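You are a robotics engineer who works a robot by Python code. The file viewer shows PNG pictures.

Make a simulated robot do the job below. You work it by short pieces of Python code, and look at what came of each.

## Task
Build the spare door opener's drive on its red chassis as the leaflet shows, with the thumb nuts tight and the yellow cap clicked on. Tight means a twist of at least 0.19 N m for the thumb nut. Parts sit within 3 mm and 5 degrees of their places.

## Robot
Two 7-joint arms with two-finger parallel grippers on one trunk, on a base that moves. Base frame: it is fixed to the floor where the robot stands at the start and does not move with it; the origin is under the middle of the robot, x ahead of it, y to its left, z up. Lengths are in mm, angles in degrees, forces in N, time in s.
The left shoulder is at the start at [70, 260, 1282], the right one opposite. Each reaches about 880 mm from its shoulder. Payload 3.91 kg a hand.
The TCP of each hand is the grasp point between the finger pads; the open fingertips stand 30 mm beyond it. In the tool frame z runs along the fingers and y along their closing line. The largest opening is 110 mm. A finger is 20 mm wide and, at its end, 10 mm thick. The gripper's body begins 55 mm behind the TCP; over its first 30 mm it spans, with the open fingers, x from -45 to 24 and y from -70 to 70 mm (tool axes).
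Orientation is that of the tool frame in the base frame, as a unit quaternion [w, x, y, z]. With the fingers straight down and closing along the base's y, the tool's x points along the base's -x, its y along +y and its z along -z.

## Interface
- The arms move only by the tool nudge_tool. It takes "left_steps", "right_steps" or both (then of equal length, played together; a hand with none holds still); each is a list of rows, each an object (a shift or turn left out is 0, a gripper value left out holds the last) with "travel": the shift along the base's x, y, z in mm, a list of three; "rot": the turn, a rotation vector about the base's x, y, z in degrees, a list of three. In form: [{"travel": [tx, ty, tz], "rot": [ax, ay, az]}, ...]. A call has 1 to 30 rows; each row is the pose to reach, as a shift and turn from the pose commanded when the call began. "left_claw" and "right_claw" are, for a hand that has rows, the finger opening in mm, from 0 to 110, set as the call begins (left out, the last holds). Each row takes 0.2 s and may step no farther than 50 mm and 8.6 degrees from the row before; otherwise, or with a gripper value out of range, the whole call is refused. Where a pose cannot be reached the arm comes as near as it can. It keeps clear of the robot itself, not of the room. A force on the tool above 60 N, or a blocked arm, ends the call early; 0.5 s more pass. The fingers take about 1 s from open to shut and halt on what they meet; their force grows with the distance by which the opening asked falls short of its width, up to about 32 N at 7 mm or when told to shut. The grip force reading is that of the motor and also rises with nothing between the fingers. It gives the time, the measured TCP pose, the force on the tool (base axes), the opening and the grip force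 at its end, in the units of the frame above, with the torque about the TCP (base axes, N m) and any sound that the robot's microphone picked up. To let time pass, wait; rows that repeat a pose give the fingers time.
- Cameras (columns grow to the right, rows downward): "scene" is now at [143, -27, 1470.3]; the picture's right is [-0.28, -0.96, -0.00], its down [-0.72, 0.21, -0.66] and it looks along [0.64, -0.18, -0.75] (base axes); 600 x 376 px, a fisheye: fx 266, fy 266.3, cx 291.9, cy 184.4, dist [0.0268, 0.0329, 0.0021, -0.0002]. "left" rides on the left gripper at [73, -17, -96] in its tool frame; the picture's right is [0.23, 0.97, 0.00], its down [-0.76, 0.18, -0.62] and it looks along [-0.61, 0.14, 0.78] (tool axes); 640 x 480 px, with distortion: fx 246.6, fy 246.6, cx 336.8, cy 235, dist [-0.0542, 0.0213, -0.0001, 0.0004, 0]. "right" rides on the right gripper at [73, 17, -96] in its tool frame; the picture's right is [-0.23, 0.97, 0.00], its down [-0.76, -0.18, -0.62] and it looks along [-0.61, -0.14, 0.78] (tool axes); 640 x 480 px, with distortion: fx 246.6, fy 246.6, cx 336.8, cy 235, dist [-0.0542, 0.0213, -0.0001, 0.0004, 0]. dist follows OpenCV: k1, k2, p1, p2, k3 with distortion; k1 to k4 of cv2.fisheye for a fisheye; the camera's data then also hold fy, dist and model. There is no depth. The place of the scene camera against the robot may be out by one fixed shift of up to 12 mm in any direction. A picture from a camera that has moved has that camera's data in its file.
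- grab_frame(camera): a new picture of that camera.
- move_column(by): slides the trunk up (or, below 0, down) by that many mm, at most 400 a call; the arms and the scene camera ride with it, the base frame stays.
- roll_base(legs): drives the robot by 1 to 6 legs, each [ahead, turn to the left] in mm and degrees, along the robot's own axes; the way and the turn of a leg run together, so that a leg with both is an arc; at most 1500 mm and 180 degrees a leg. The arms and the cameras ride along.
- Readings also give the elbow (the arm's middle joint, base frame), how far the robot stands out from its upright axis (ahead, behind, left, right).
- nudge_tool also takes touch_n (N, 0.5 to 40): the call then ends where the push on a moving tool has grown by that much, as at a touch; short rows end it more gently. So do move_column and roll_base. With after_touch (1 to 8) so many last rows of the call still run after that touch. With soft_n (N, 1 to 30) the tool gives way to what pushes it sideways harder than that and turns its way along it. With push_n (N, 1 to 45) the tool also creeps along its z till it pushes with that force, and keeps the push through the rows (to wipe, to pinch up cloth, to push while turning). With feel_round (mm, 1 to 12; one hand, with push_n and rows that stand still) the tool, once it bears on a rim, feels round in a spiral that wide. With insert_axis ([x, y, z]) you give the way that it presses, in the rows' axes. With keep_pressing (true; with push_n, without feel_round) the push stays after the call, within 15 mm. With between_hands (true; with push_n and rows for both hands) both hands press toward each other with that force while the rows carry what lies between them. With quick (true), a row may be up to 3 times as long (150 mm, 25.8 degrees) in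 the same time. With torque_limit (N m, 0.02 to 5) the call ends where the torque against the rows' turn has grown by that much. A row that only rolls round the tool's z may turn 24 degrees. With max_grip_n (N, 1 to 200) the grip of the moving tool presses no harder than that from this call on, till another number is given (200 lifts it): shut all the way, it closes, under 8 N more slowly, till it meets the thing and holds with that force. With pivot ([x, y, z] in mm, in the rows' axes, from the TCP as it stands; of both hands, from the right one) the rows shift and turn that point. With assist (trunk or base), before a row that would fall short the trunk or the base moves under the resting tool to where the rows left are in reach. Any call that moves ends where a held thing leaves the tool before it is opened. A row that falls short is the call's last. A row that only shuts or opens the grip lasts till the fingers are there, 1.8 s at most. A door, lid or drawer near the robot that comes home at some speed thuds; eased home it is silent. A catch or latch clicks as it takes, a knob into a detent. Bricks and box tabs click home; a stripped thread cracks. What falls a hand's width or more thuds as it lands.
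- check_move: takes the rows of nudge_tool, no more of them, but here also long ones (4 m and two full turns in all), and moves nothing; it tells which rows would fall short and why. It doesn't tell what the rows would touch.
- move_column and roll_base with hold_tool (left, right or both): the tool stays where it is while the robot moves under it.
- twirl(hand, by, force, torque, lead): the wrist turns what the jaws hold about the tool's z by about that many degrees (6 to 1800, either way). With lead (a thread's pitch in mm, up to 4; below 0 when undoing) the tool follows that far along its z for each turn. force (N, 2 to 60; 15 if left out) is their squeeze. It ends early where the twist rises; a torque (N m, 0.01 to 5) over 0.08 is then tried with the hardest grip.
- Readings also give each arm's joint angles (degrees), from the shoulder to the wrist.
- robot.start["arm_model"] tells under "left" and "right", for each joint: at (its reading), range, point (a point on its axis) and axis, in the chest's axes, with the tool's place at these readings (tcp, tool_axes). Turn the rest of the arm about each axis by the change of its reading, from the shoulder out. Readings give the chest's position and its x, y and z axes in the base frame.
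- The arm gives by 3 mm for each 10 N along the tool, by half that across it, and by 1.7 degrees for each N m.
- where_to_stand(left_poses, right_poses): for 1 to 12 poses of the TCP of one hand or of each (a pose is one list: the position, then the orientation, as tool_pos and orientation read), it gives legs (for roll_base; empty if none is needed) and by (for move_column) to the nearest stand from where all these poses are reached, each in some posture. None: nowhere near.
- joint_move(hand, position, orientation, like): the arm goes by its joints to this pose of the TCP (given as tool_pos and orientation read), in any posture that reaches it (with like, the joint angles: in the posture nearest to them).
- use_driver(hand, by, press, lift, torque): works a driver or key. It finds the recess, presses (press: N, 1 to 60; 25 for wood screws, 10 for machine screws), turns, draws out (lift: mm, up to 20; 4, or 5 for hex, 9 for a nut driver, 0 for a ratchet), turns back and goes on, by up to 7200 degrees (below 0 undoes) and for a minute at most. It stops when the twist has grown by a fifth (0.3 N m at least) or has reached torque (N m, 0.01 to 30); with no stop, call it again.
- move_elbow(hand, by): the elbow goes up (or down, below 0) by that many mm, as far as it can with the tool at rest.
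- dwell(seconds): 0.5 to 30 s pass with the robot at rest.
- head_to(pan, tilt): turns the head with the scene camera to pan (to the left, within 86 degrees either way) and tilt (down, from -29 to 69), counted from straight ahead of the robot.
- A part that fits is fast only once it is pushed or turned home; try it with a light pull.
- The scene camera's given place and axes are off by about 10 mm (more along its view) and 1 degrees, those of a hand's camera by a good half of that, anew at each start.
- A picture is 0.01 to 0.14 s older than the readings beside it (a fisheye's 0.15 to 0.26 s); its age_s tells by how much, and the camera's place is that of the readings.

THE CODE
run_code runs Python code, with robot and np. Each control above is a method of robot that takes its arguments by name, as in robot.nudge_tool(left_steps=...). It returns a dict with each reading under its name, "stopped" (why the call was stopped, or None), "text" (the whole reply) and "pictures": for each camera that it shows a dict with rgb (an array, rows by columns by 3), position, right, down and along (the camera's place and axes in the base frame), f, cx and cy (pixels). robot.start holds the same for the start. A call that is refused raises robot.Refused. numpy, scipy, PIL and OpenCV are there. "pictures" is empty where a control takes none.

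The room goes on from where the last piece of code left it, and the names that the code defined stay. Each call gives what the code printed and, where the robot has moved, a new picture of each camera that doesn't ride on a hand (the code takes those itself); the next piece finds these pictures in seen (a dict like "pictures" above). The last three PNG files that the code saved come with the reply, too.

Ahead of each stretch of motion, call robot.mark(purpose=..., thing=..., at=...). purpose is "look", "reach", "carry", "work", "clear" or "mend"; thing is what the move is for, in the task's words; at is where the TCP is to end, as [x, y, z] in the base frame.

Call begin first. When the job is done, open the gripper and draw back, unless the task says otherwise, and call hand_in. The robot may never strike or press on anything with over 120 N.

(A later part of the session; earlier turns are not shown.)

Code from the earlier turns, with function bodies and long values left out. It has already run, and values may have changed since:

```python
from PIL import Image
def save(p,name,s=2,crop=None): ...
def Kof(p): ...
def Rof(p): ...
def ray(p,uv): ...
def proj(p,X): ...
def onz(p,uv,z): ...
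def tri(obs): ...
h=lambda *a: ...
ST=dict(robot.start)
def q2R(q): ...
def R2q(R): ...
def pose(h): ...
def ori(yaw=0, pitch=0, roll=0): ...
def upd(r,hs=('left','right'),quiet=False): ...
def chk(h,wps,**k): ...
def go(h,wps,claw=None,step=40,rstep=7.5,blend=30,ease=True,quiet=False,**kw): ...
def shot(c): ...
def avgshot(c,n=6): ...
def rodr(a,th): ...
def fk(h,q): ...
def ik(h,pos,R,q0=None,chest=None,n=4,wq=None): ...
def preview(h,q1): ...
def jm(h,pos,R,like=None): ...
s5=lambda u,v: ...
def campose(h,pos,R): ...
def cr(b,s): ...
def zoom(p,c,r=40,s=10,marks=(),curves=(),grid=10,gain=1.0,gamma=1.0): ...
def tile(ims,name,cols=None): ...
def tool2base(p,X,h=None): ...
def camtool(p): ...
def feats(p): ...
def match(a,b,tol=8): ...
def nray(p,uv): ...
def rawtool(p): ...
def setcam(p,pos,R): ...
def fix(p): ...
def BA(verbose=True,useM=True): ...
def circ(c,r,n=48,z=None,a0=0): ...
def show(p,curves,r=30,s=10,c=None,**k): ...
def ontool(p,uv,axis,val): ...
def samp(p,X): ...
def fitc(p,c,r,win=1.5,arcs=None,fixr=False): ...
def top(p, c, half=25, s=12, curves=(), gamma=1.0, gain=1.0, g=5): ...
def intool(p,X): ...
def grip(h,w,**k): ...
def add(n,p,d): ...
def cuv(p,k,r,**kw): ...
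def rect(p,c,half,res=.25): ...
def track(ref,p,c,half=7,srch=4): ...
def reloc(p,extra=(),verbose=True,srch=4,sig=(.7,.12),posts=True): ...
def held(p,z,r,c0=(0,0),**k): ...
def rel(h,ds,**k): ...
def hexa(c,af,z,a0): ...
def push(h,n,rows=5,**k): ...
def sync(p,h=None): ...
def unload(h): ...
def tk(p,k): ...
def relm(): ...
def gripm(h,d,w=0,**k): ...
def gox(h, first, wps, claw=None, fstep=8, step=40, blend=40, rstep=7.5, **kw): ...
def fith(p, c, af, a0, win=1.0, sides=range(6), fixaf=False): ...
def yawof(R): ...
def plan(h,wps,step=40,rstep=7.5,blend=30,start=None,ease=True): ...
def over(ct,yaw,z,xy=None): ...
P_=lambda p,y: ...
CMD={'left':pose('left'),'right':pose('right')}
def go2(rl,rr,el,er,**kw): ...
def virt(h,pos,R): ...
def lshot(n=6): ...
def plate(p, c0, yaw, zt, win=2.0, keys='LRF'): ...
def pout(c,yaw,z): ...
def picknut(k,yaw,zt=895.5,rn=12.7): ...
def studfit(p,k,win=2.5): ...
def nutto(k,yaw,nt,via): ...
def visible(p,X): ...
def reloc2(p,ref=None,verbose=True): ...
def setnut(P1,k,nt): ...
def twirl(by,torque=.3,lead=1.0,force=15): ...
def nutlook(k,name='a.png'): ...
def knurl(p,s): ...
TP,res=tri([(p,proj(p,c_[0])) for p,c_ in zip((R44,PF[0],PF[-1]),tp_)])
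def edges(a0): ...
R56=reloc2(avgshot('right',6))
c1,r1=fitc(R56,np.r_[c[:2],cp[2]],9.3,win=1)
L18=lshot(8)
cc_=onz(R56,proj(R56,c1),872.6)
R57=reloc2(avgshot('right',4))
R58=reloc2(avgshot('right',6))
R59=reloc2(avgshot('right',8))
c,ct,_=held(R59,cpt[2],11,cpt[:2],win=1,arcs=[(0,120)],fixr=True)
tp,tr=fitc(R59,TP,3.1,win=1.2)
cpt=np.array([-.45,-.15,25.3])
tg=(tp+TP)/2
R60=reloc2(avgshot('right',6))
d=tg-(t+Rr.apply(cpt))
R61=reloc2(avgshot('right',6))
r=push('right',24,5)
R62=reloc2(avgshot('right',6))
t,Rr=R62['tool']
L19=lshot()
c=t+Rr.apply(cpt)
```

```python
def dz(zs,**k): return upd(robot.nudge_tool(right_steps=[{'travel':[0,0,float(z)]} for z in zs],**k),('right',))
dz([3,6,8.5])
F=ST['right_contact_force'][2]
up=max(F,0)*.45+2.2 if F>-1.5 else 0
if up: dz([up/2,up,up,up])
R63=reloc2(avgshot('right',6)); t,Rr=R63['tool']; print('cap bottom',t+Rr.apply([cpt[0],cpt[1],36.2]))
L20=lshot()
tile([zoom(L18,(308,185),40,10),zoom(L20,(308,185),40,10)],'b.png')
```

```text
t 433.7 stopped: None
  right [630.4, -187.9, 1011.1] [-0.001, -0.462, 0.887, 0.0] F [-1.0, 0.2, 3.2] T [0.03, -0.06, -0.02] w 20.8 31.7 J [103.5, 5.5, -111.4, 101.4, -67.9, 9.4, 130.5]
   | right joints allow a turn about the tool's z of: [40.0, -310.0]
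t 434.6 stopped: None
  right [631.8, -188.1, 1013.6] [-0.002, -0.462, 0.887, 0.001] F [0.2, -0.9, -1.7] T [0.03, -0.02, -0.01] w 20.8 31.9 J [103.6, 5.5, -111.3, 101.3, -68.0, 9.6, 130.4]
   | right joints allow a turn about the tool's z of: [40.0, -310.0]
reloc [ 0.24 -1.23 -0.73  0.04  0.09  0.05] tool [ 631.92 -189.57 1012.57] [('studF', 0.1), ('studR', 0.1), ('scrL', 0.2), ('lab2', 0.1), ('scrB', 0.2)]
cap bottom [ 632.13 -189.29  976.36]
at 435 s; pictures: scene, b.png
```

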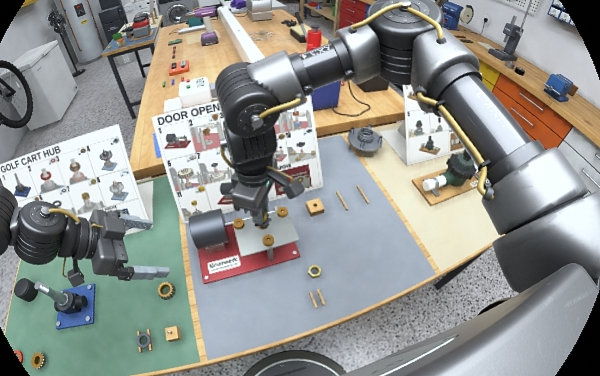

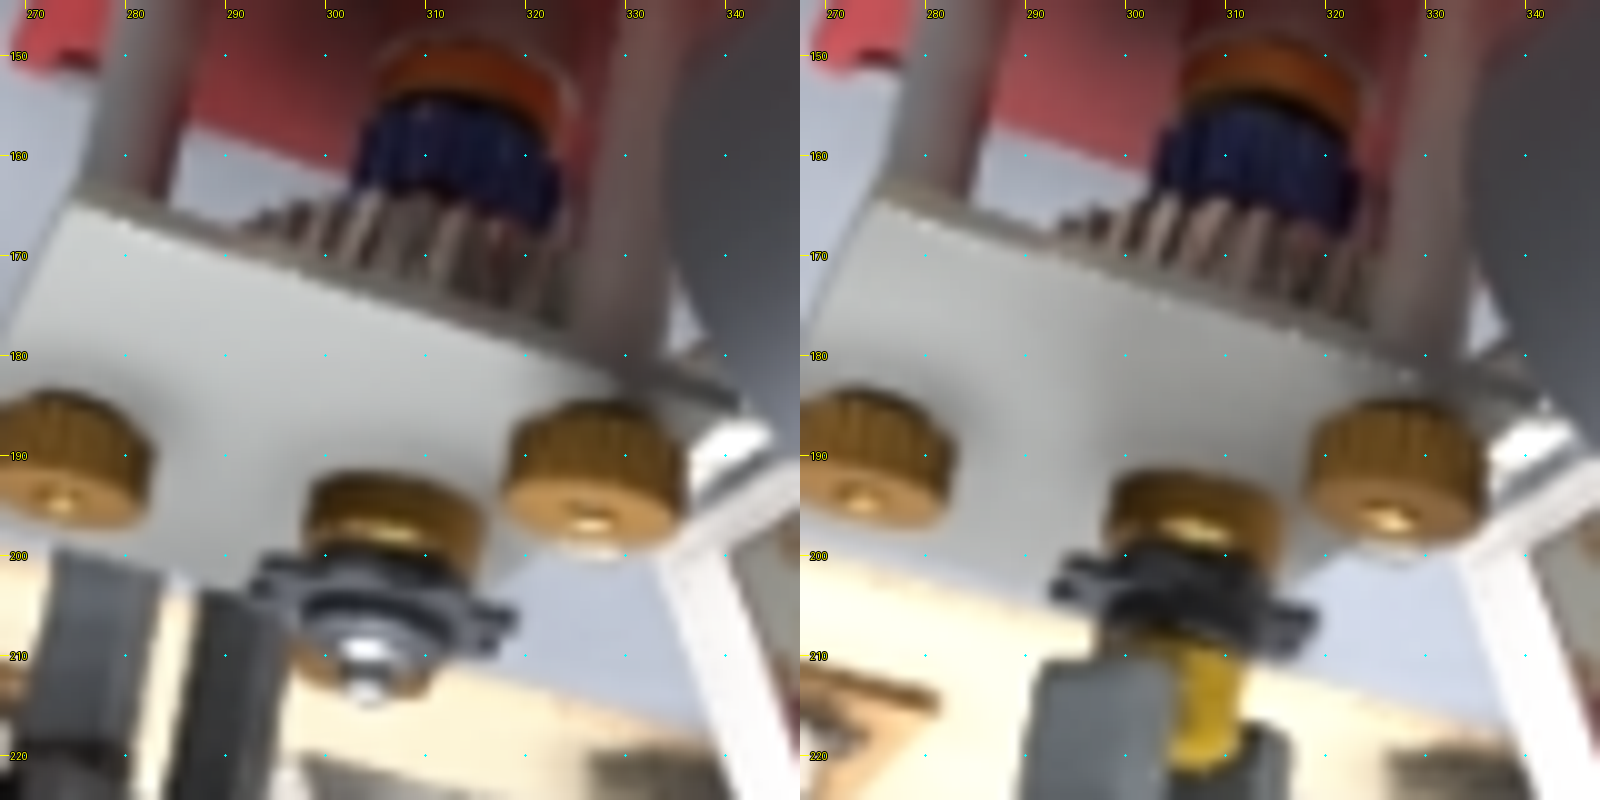

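```python
dz([-2.2])
robot.mark(purpose='clear',thing='yellow cap',at=[580,-390,1050])
grip('right',36)
CMD['right']=pose('right'); p=CMD['right'][0]
gox('right',[0,0,22],[([p[0],p[1]-10,1075],ori(57)),([580,-390,1050],ori(72,28))],claw=90,fstep=11,blend=30,step=36)
R64=reloc2(avgshot('right',10)); L21=lshot(10); S9=avgshot('scene',8)
a=Image.fromarray(R64['rgb']).crop((250,140,450,300)).resize((1000,800),Image.BICUBIC).rotate(180)
b_=Image.fromarray(L21['rgb']).crop((255,135,355,235)).resize((800,800),Image.BICUBIC).rotate(180)
tile([a,b_],'a.png'); save(S9,'c.png',2.5)
tile([zoom(L18,(308,185),42,10),zoom(L21,(308,185),42,10)],'b.png')
```

```text
t 435.1 stopped: None
  right [632.0, -188.0, 1012.1] [-0.002, -0.462, 0.887, 0.001] F [-0.1, -0.4, -2.1] T [0.0, 0.0, 0.04] w 20.8 32.0 J [103.4, 5.4, -111.4, 101.2, -67.9, 9.5, 130.4]
   | right joints allow a turn about the tool's z of: [40.0, -310.0]
t 435.7 stopped: None
  right [632.3, -187.6, 1012.1] [-0.002, -0.462, 0.887, 0.0] F [0.5, 0.0, -0.1] T [0.04, 0.0, 0.02] w 35.9 0.1 J [103.4, 5.4, -111.4, 101.1, -68.0, 9.6, 130.3]
   | right joints allow a turn about the tool's z of: [40.0, -310.0]
t 438.6 stopped: None
  right [579.3, -390.0, 1050.6] [0.198, -0.57, 0.784, 0.144] F [0.2, 0.0, -0.6] T [-0.01, 0.02, 0.04] w 90.5 0.1 J [104.0, 60.5, -108.8, 132.0, -52.2, 1.2, 89.3]
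   | right joints allow a turn about the tool's z of: [80.0, -260.0]
reloc [ 0.4  -1.24 -0.24 -0.03 -0.1   0.06] tool [ 579.84 -391.43 1050.08] [('hex', 0.2), ('corB', 0.3)]
at 439 s; pictures: scene, a.png, c.png, b.png
```

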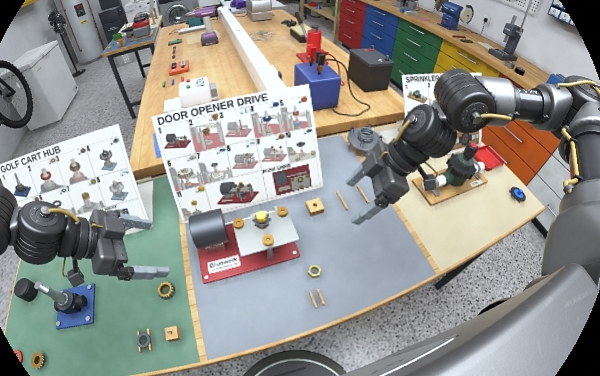

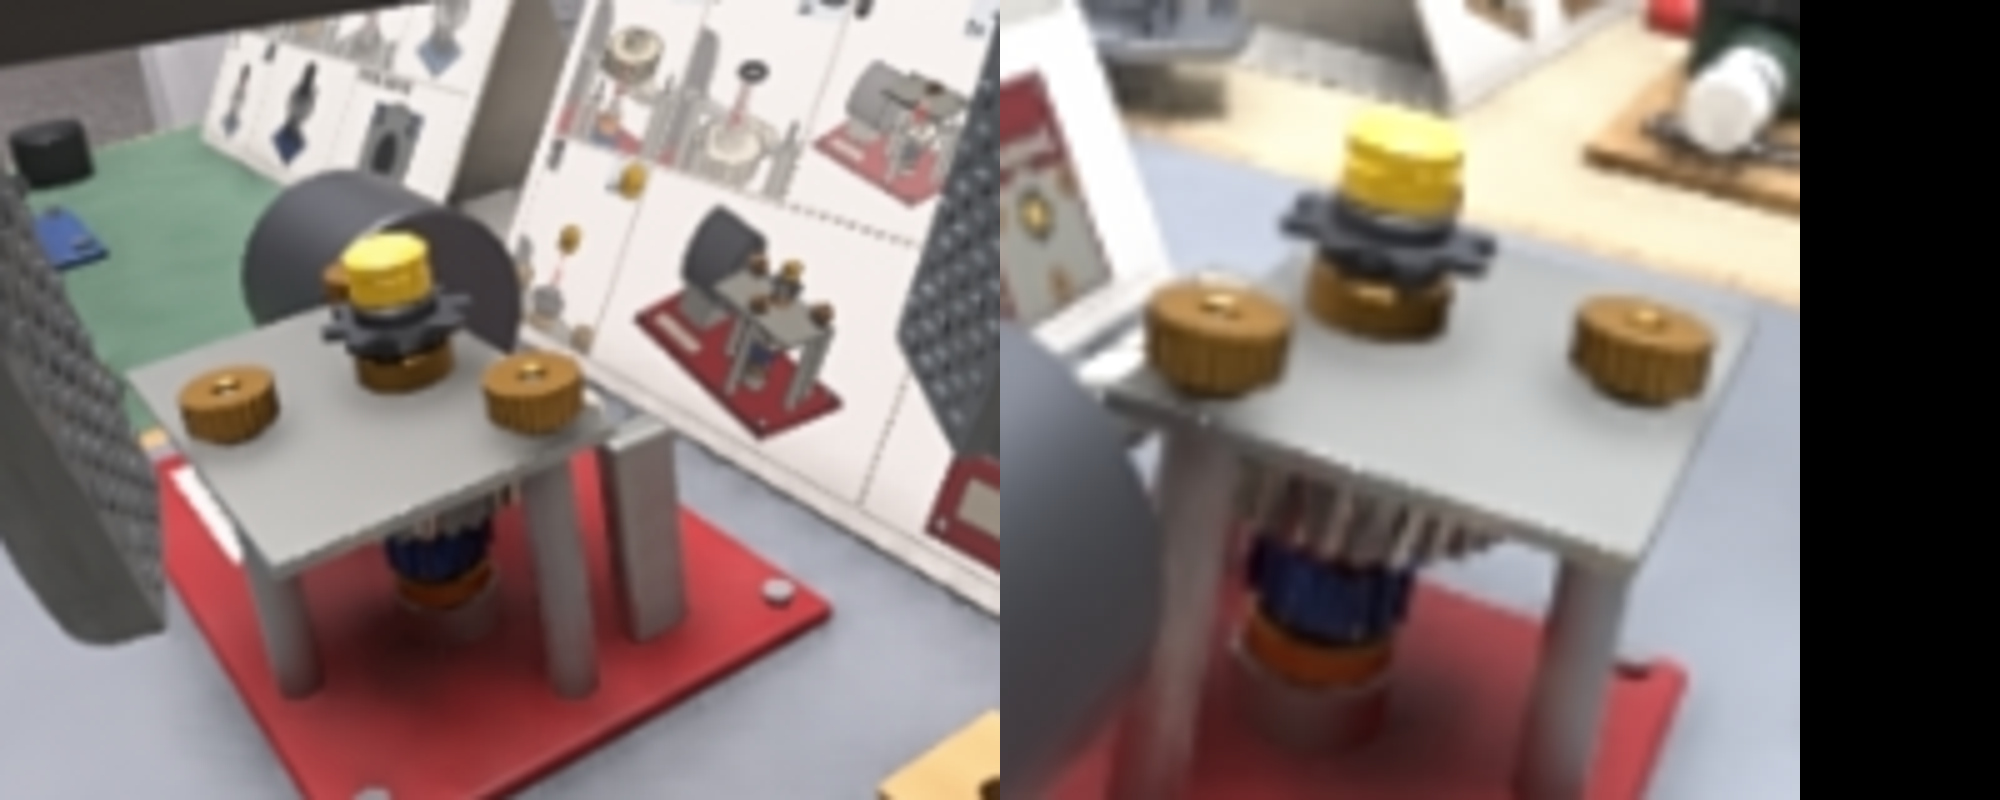

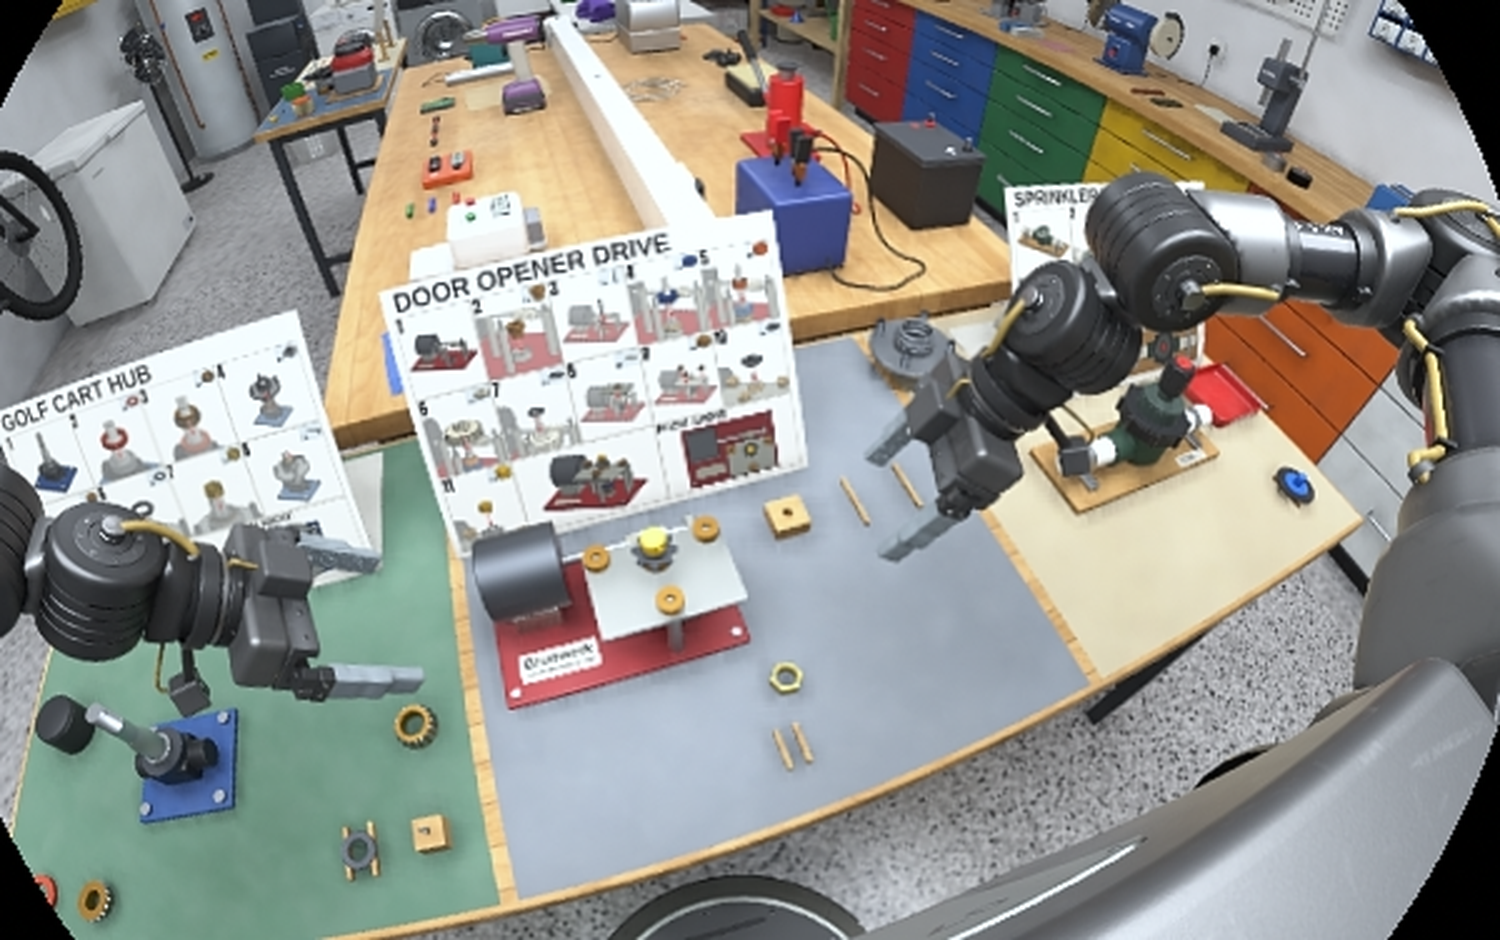

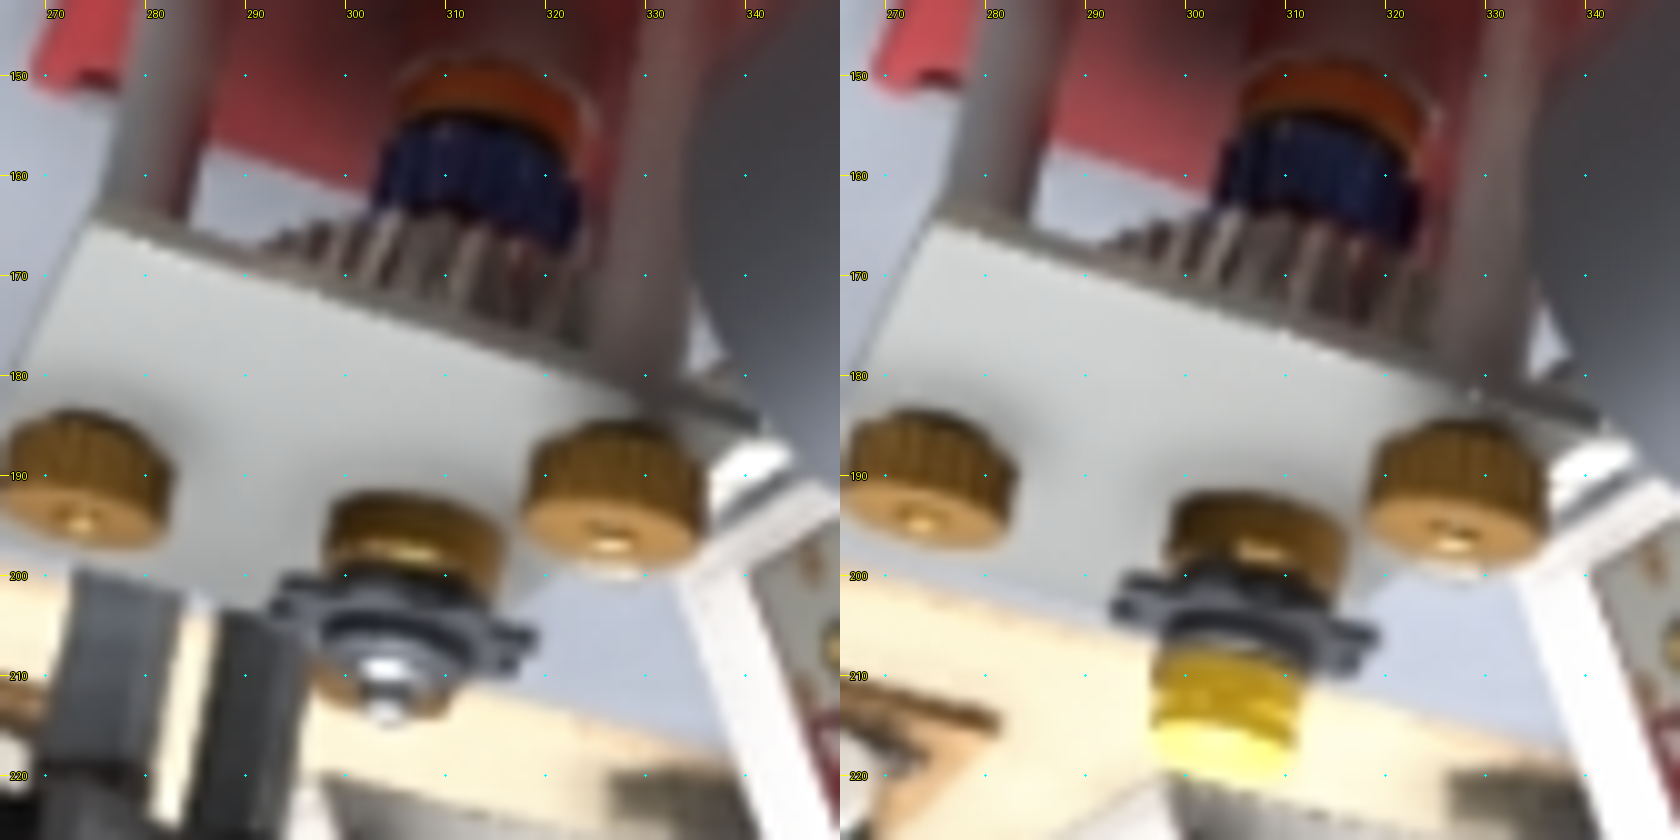

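Request:
hand_in()

```text
Handed in.
```

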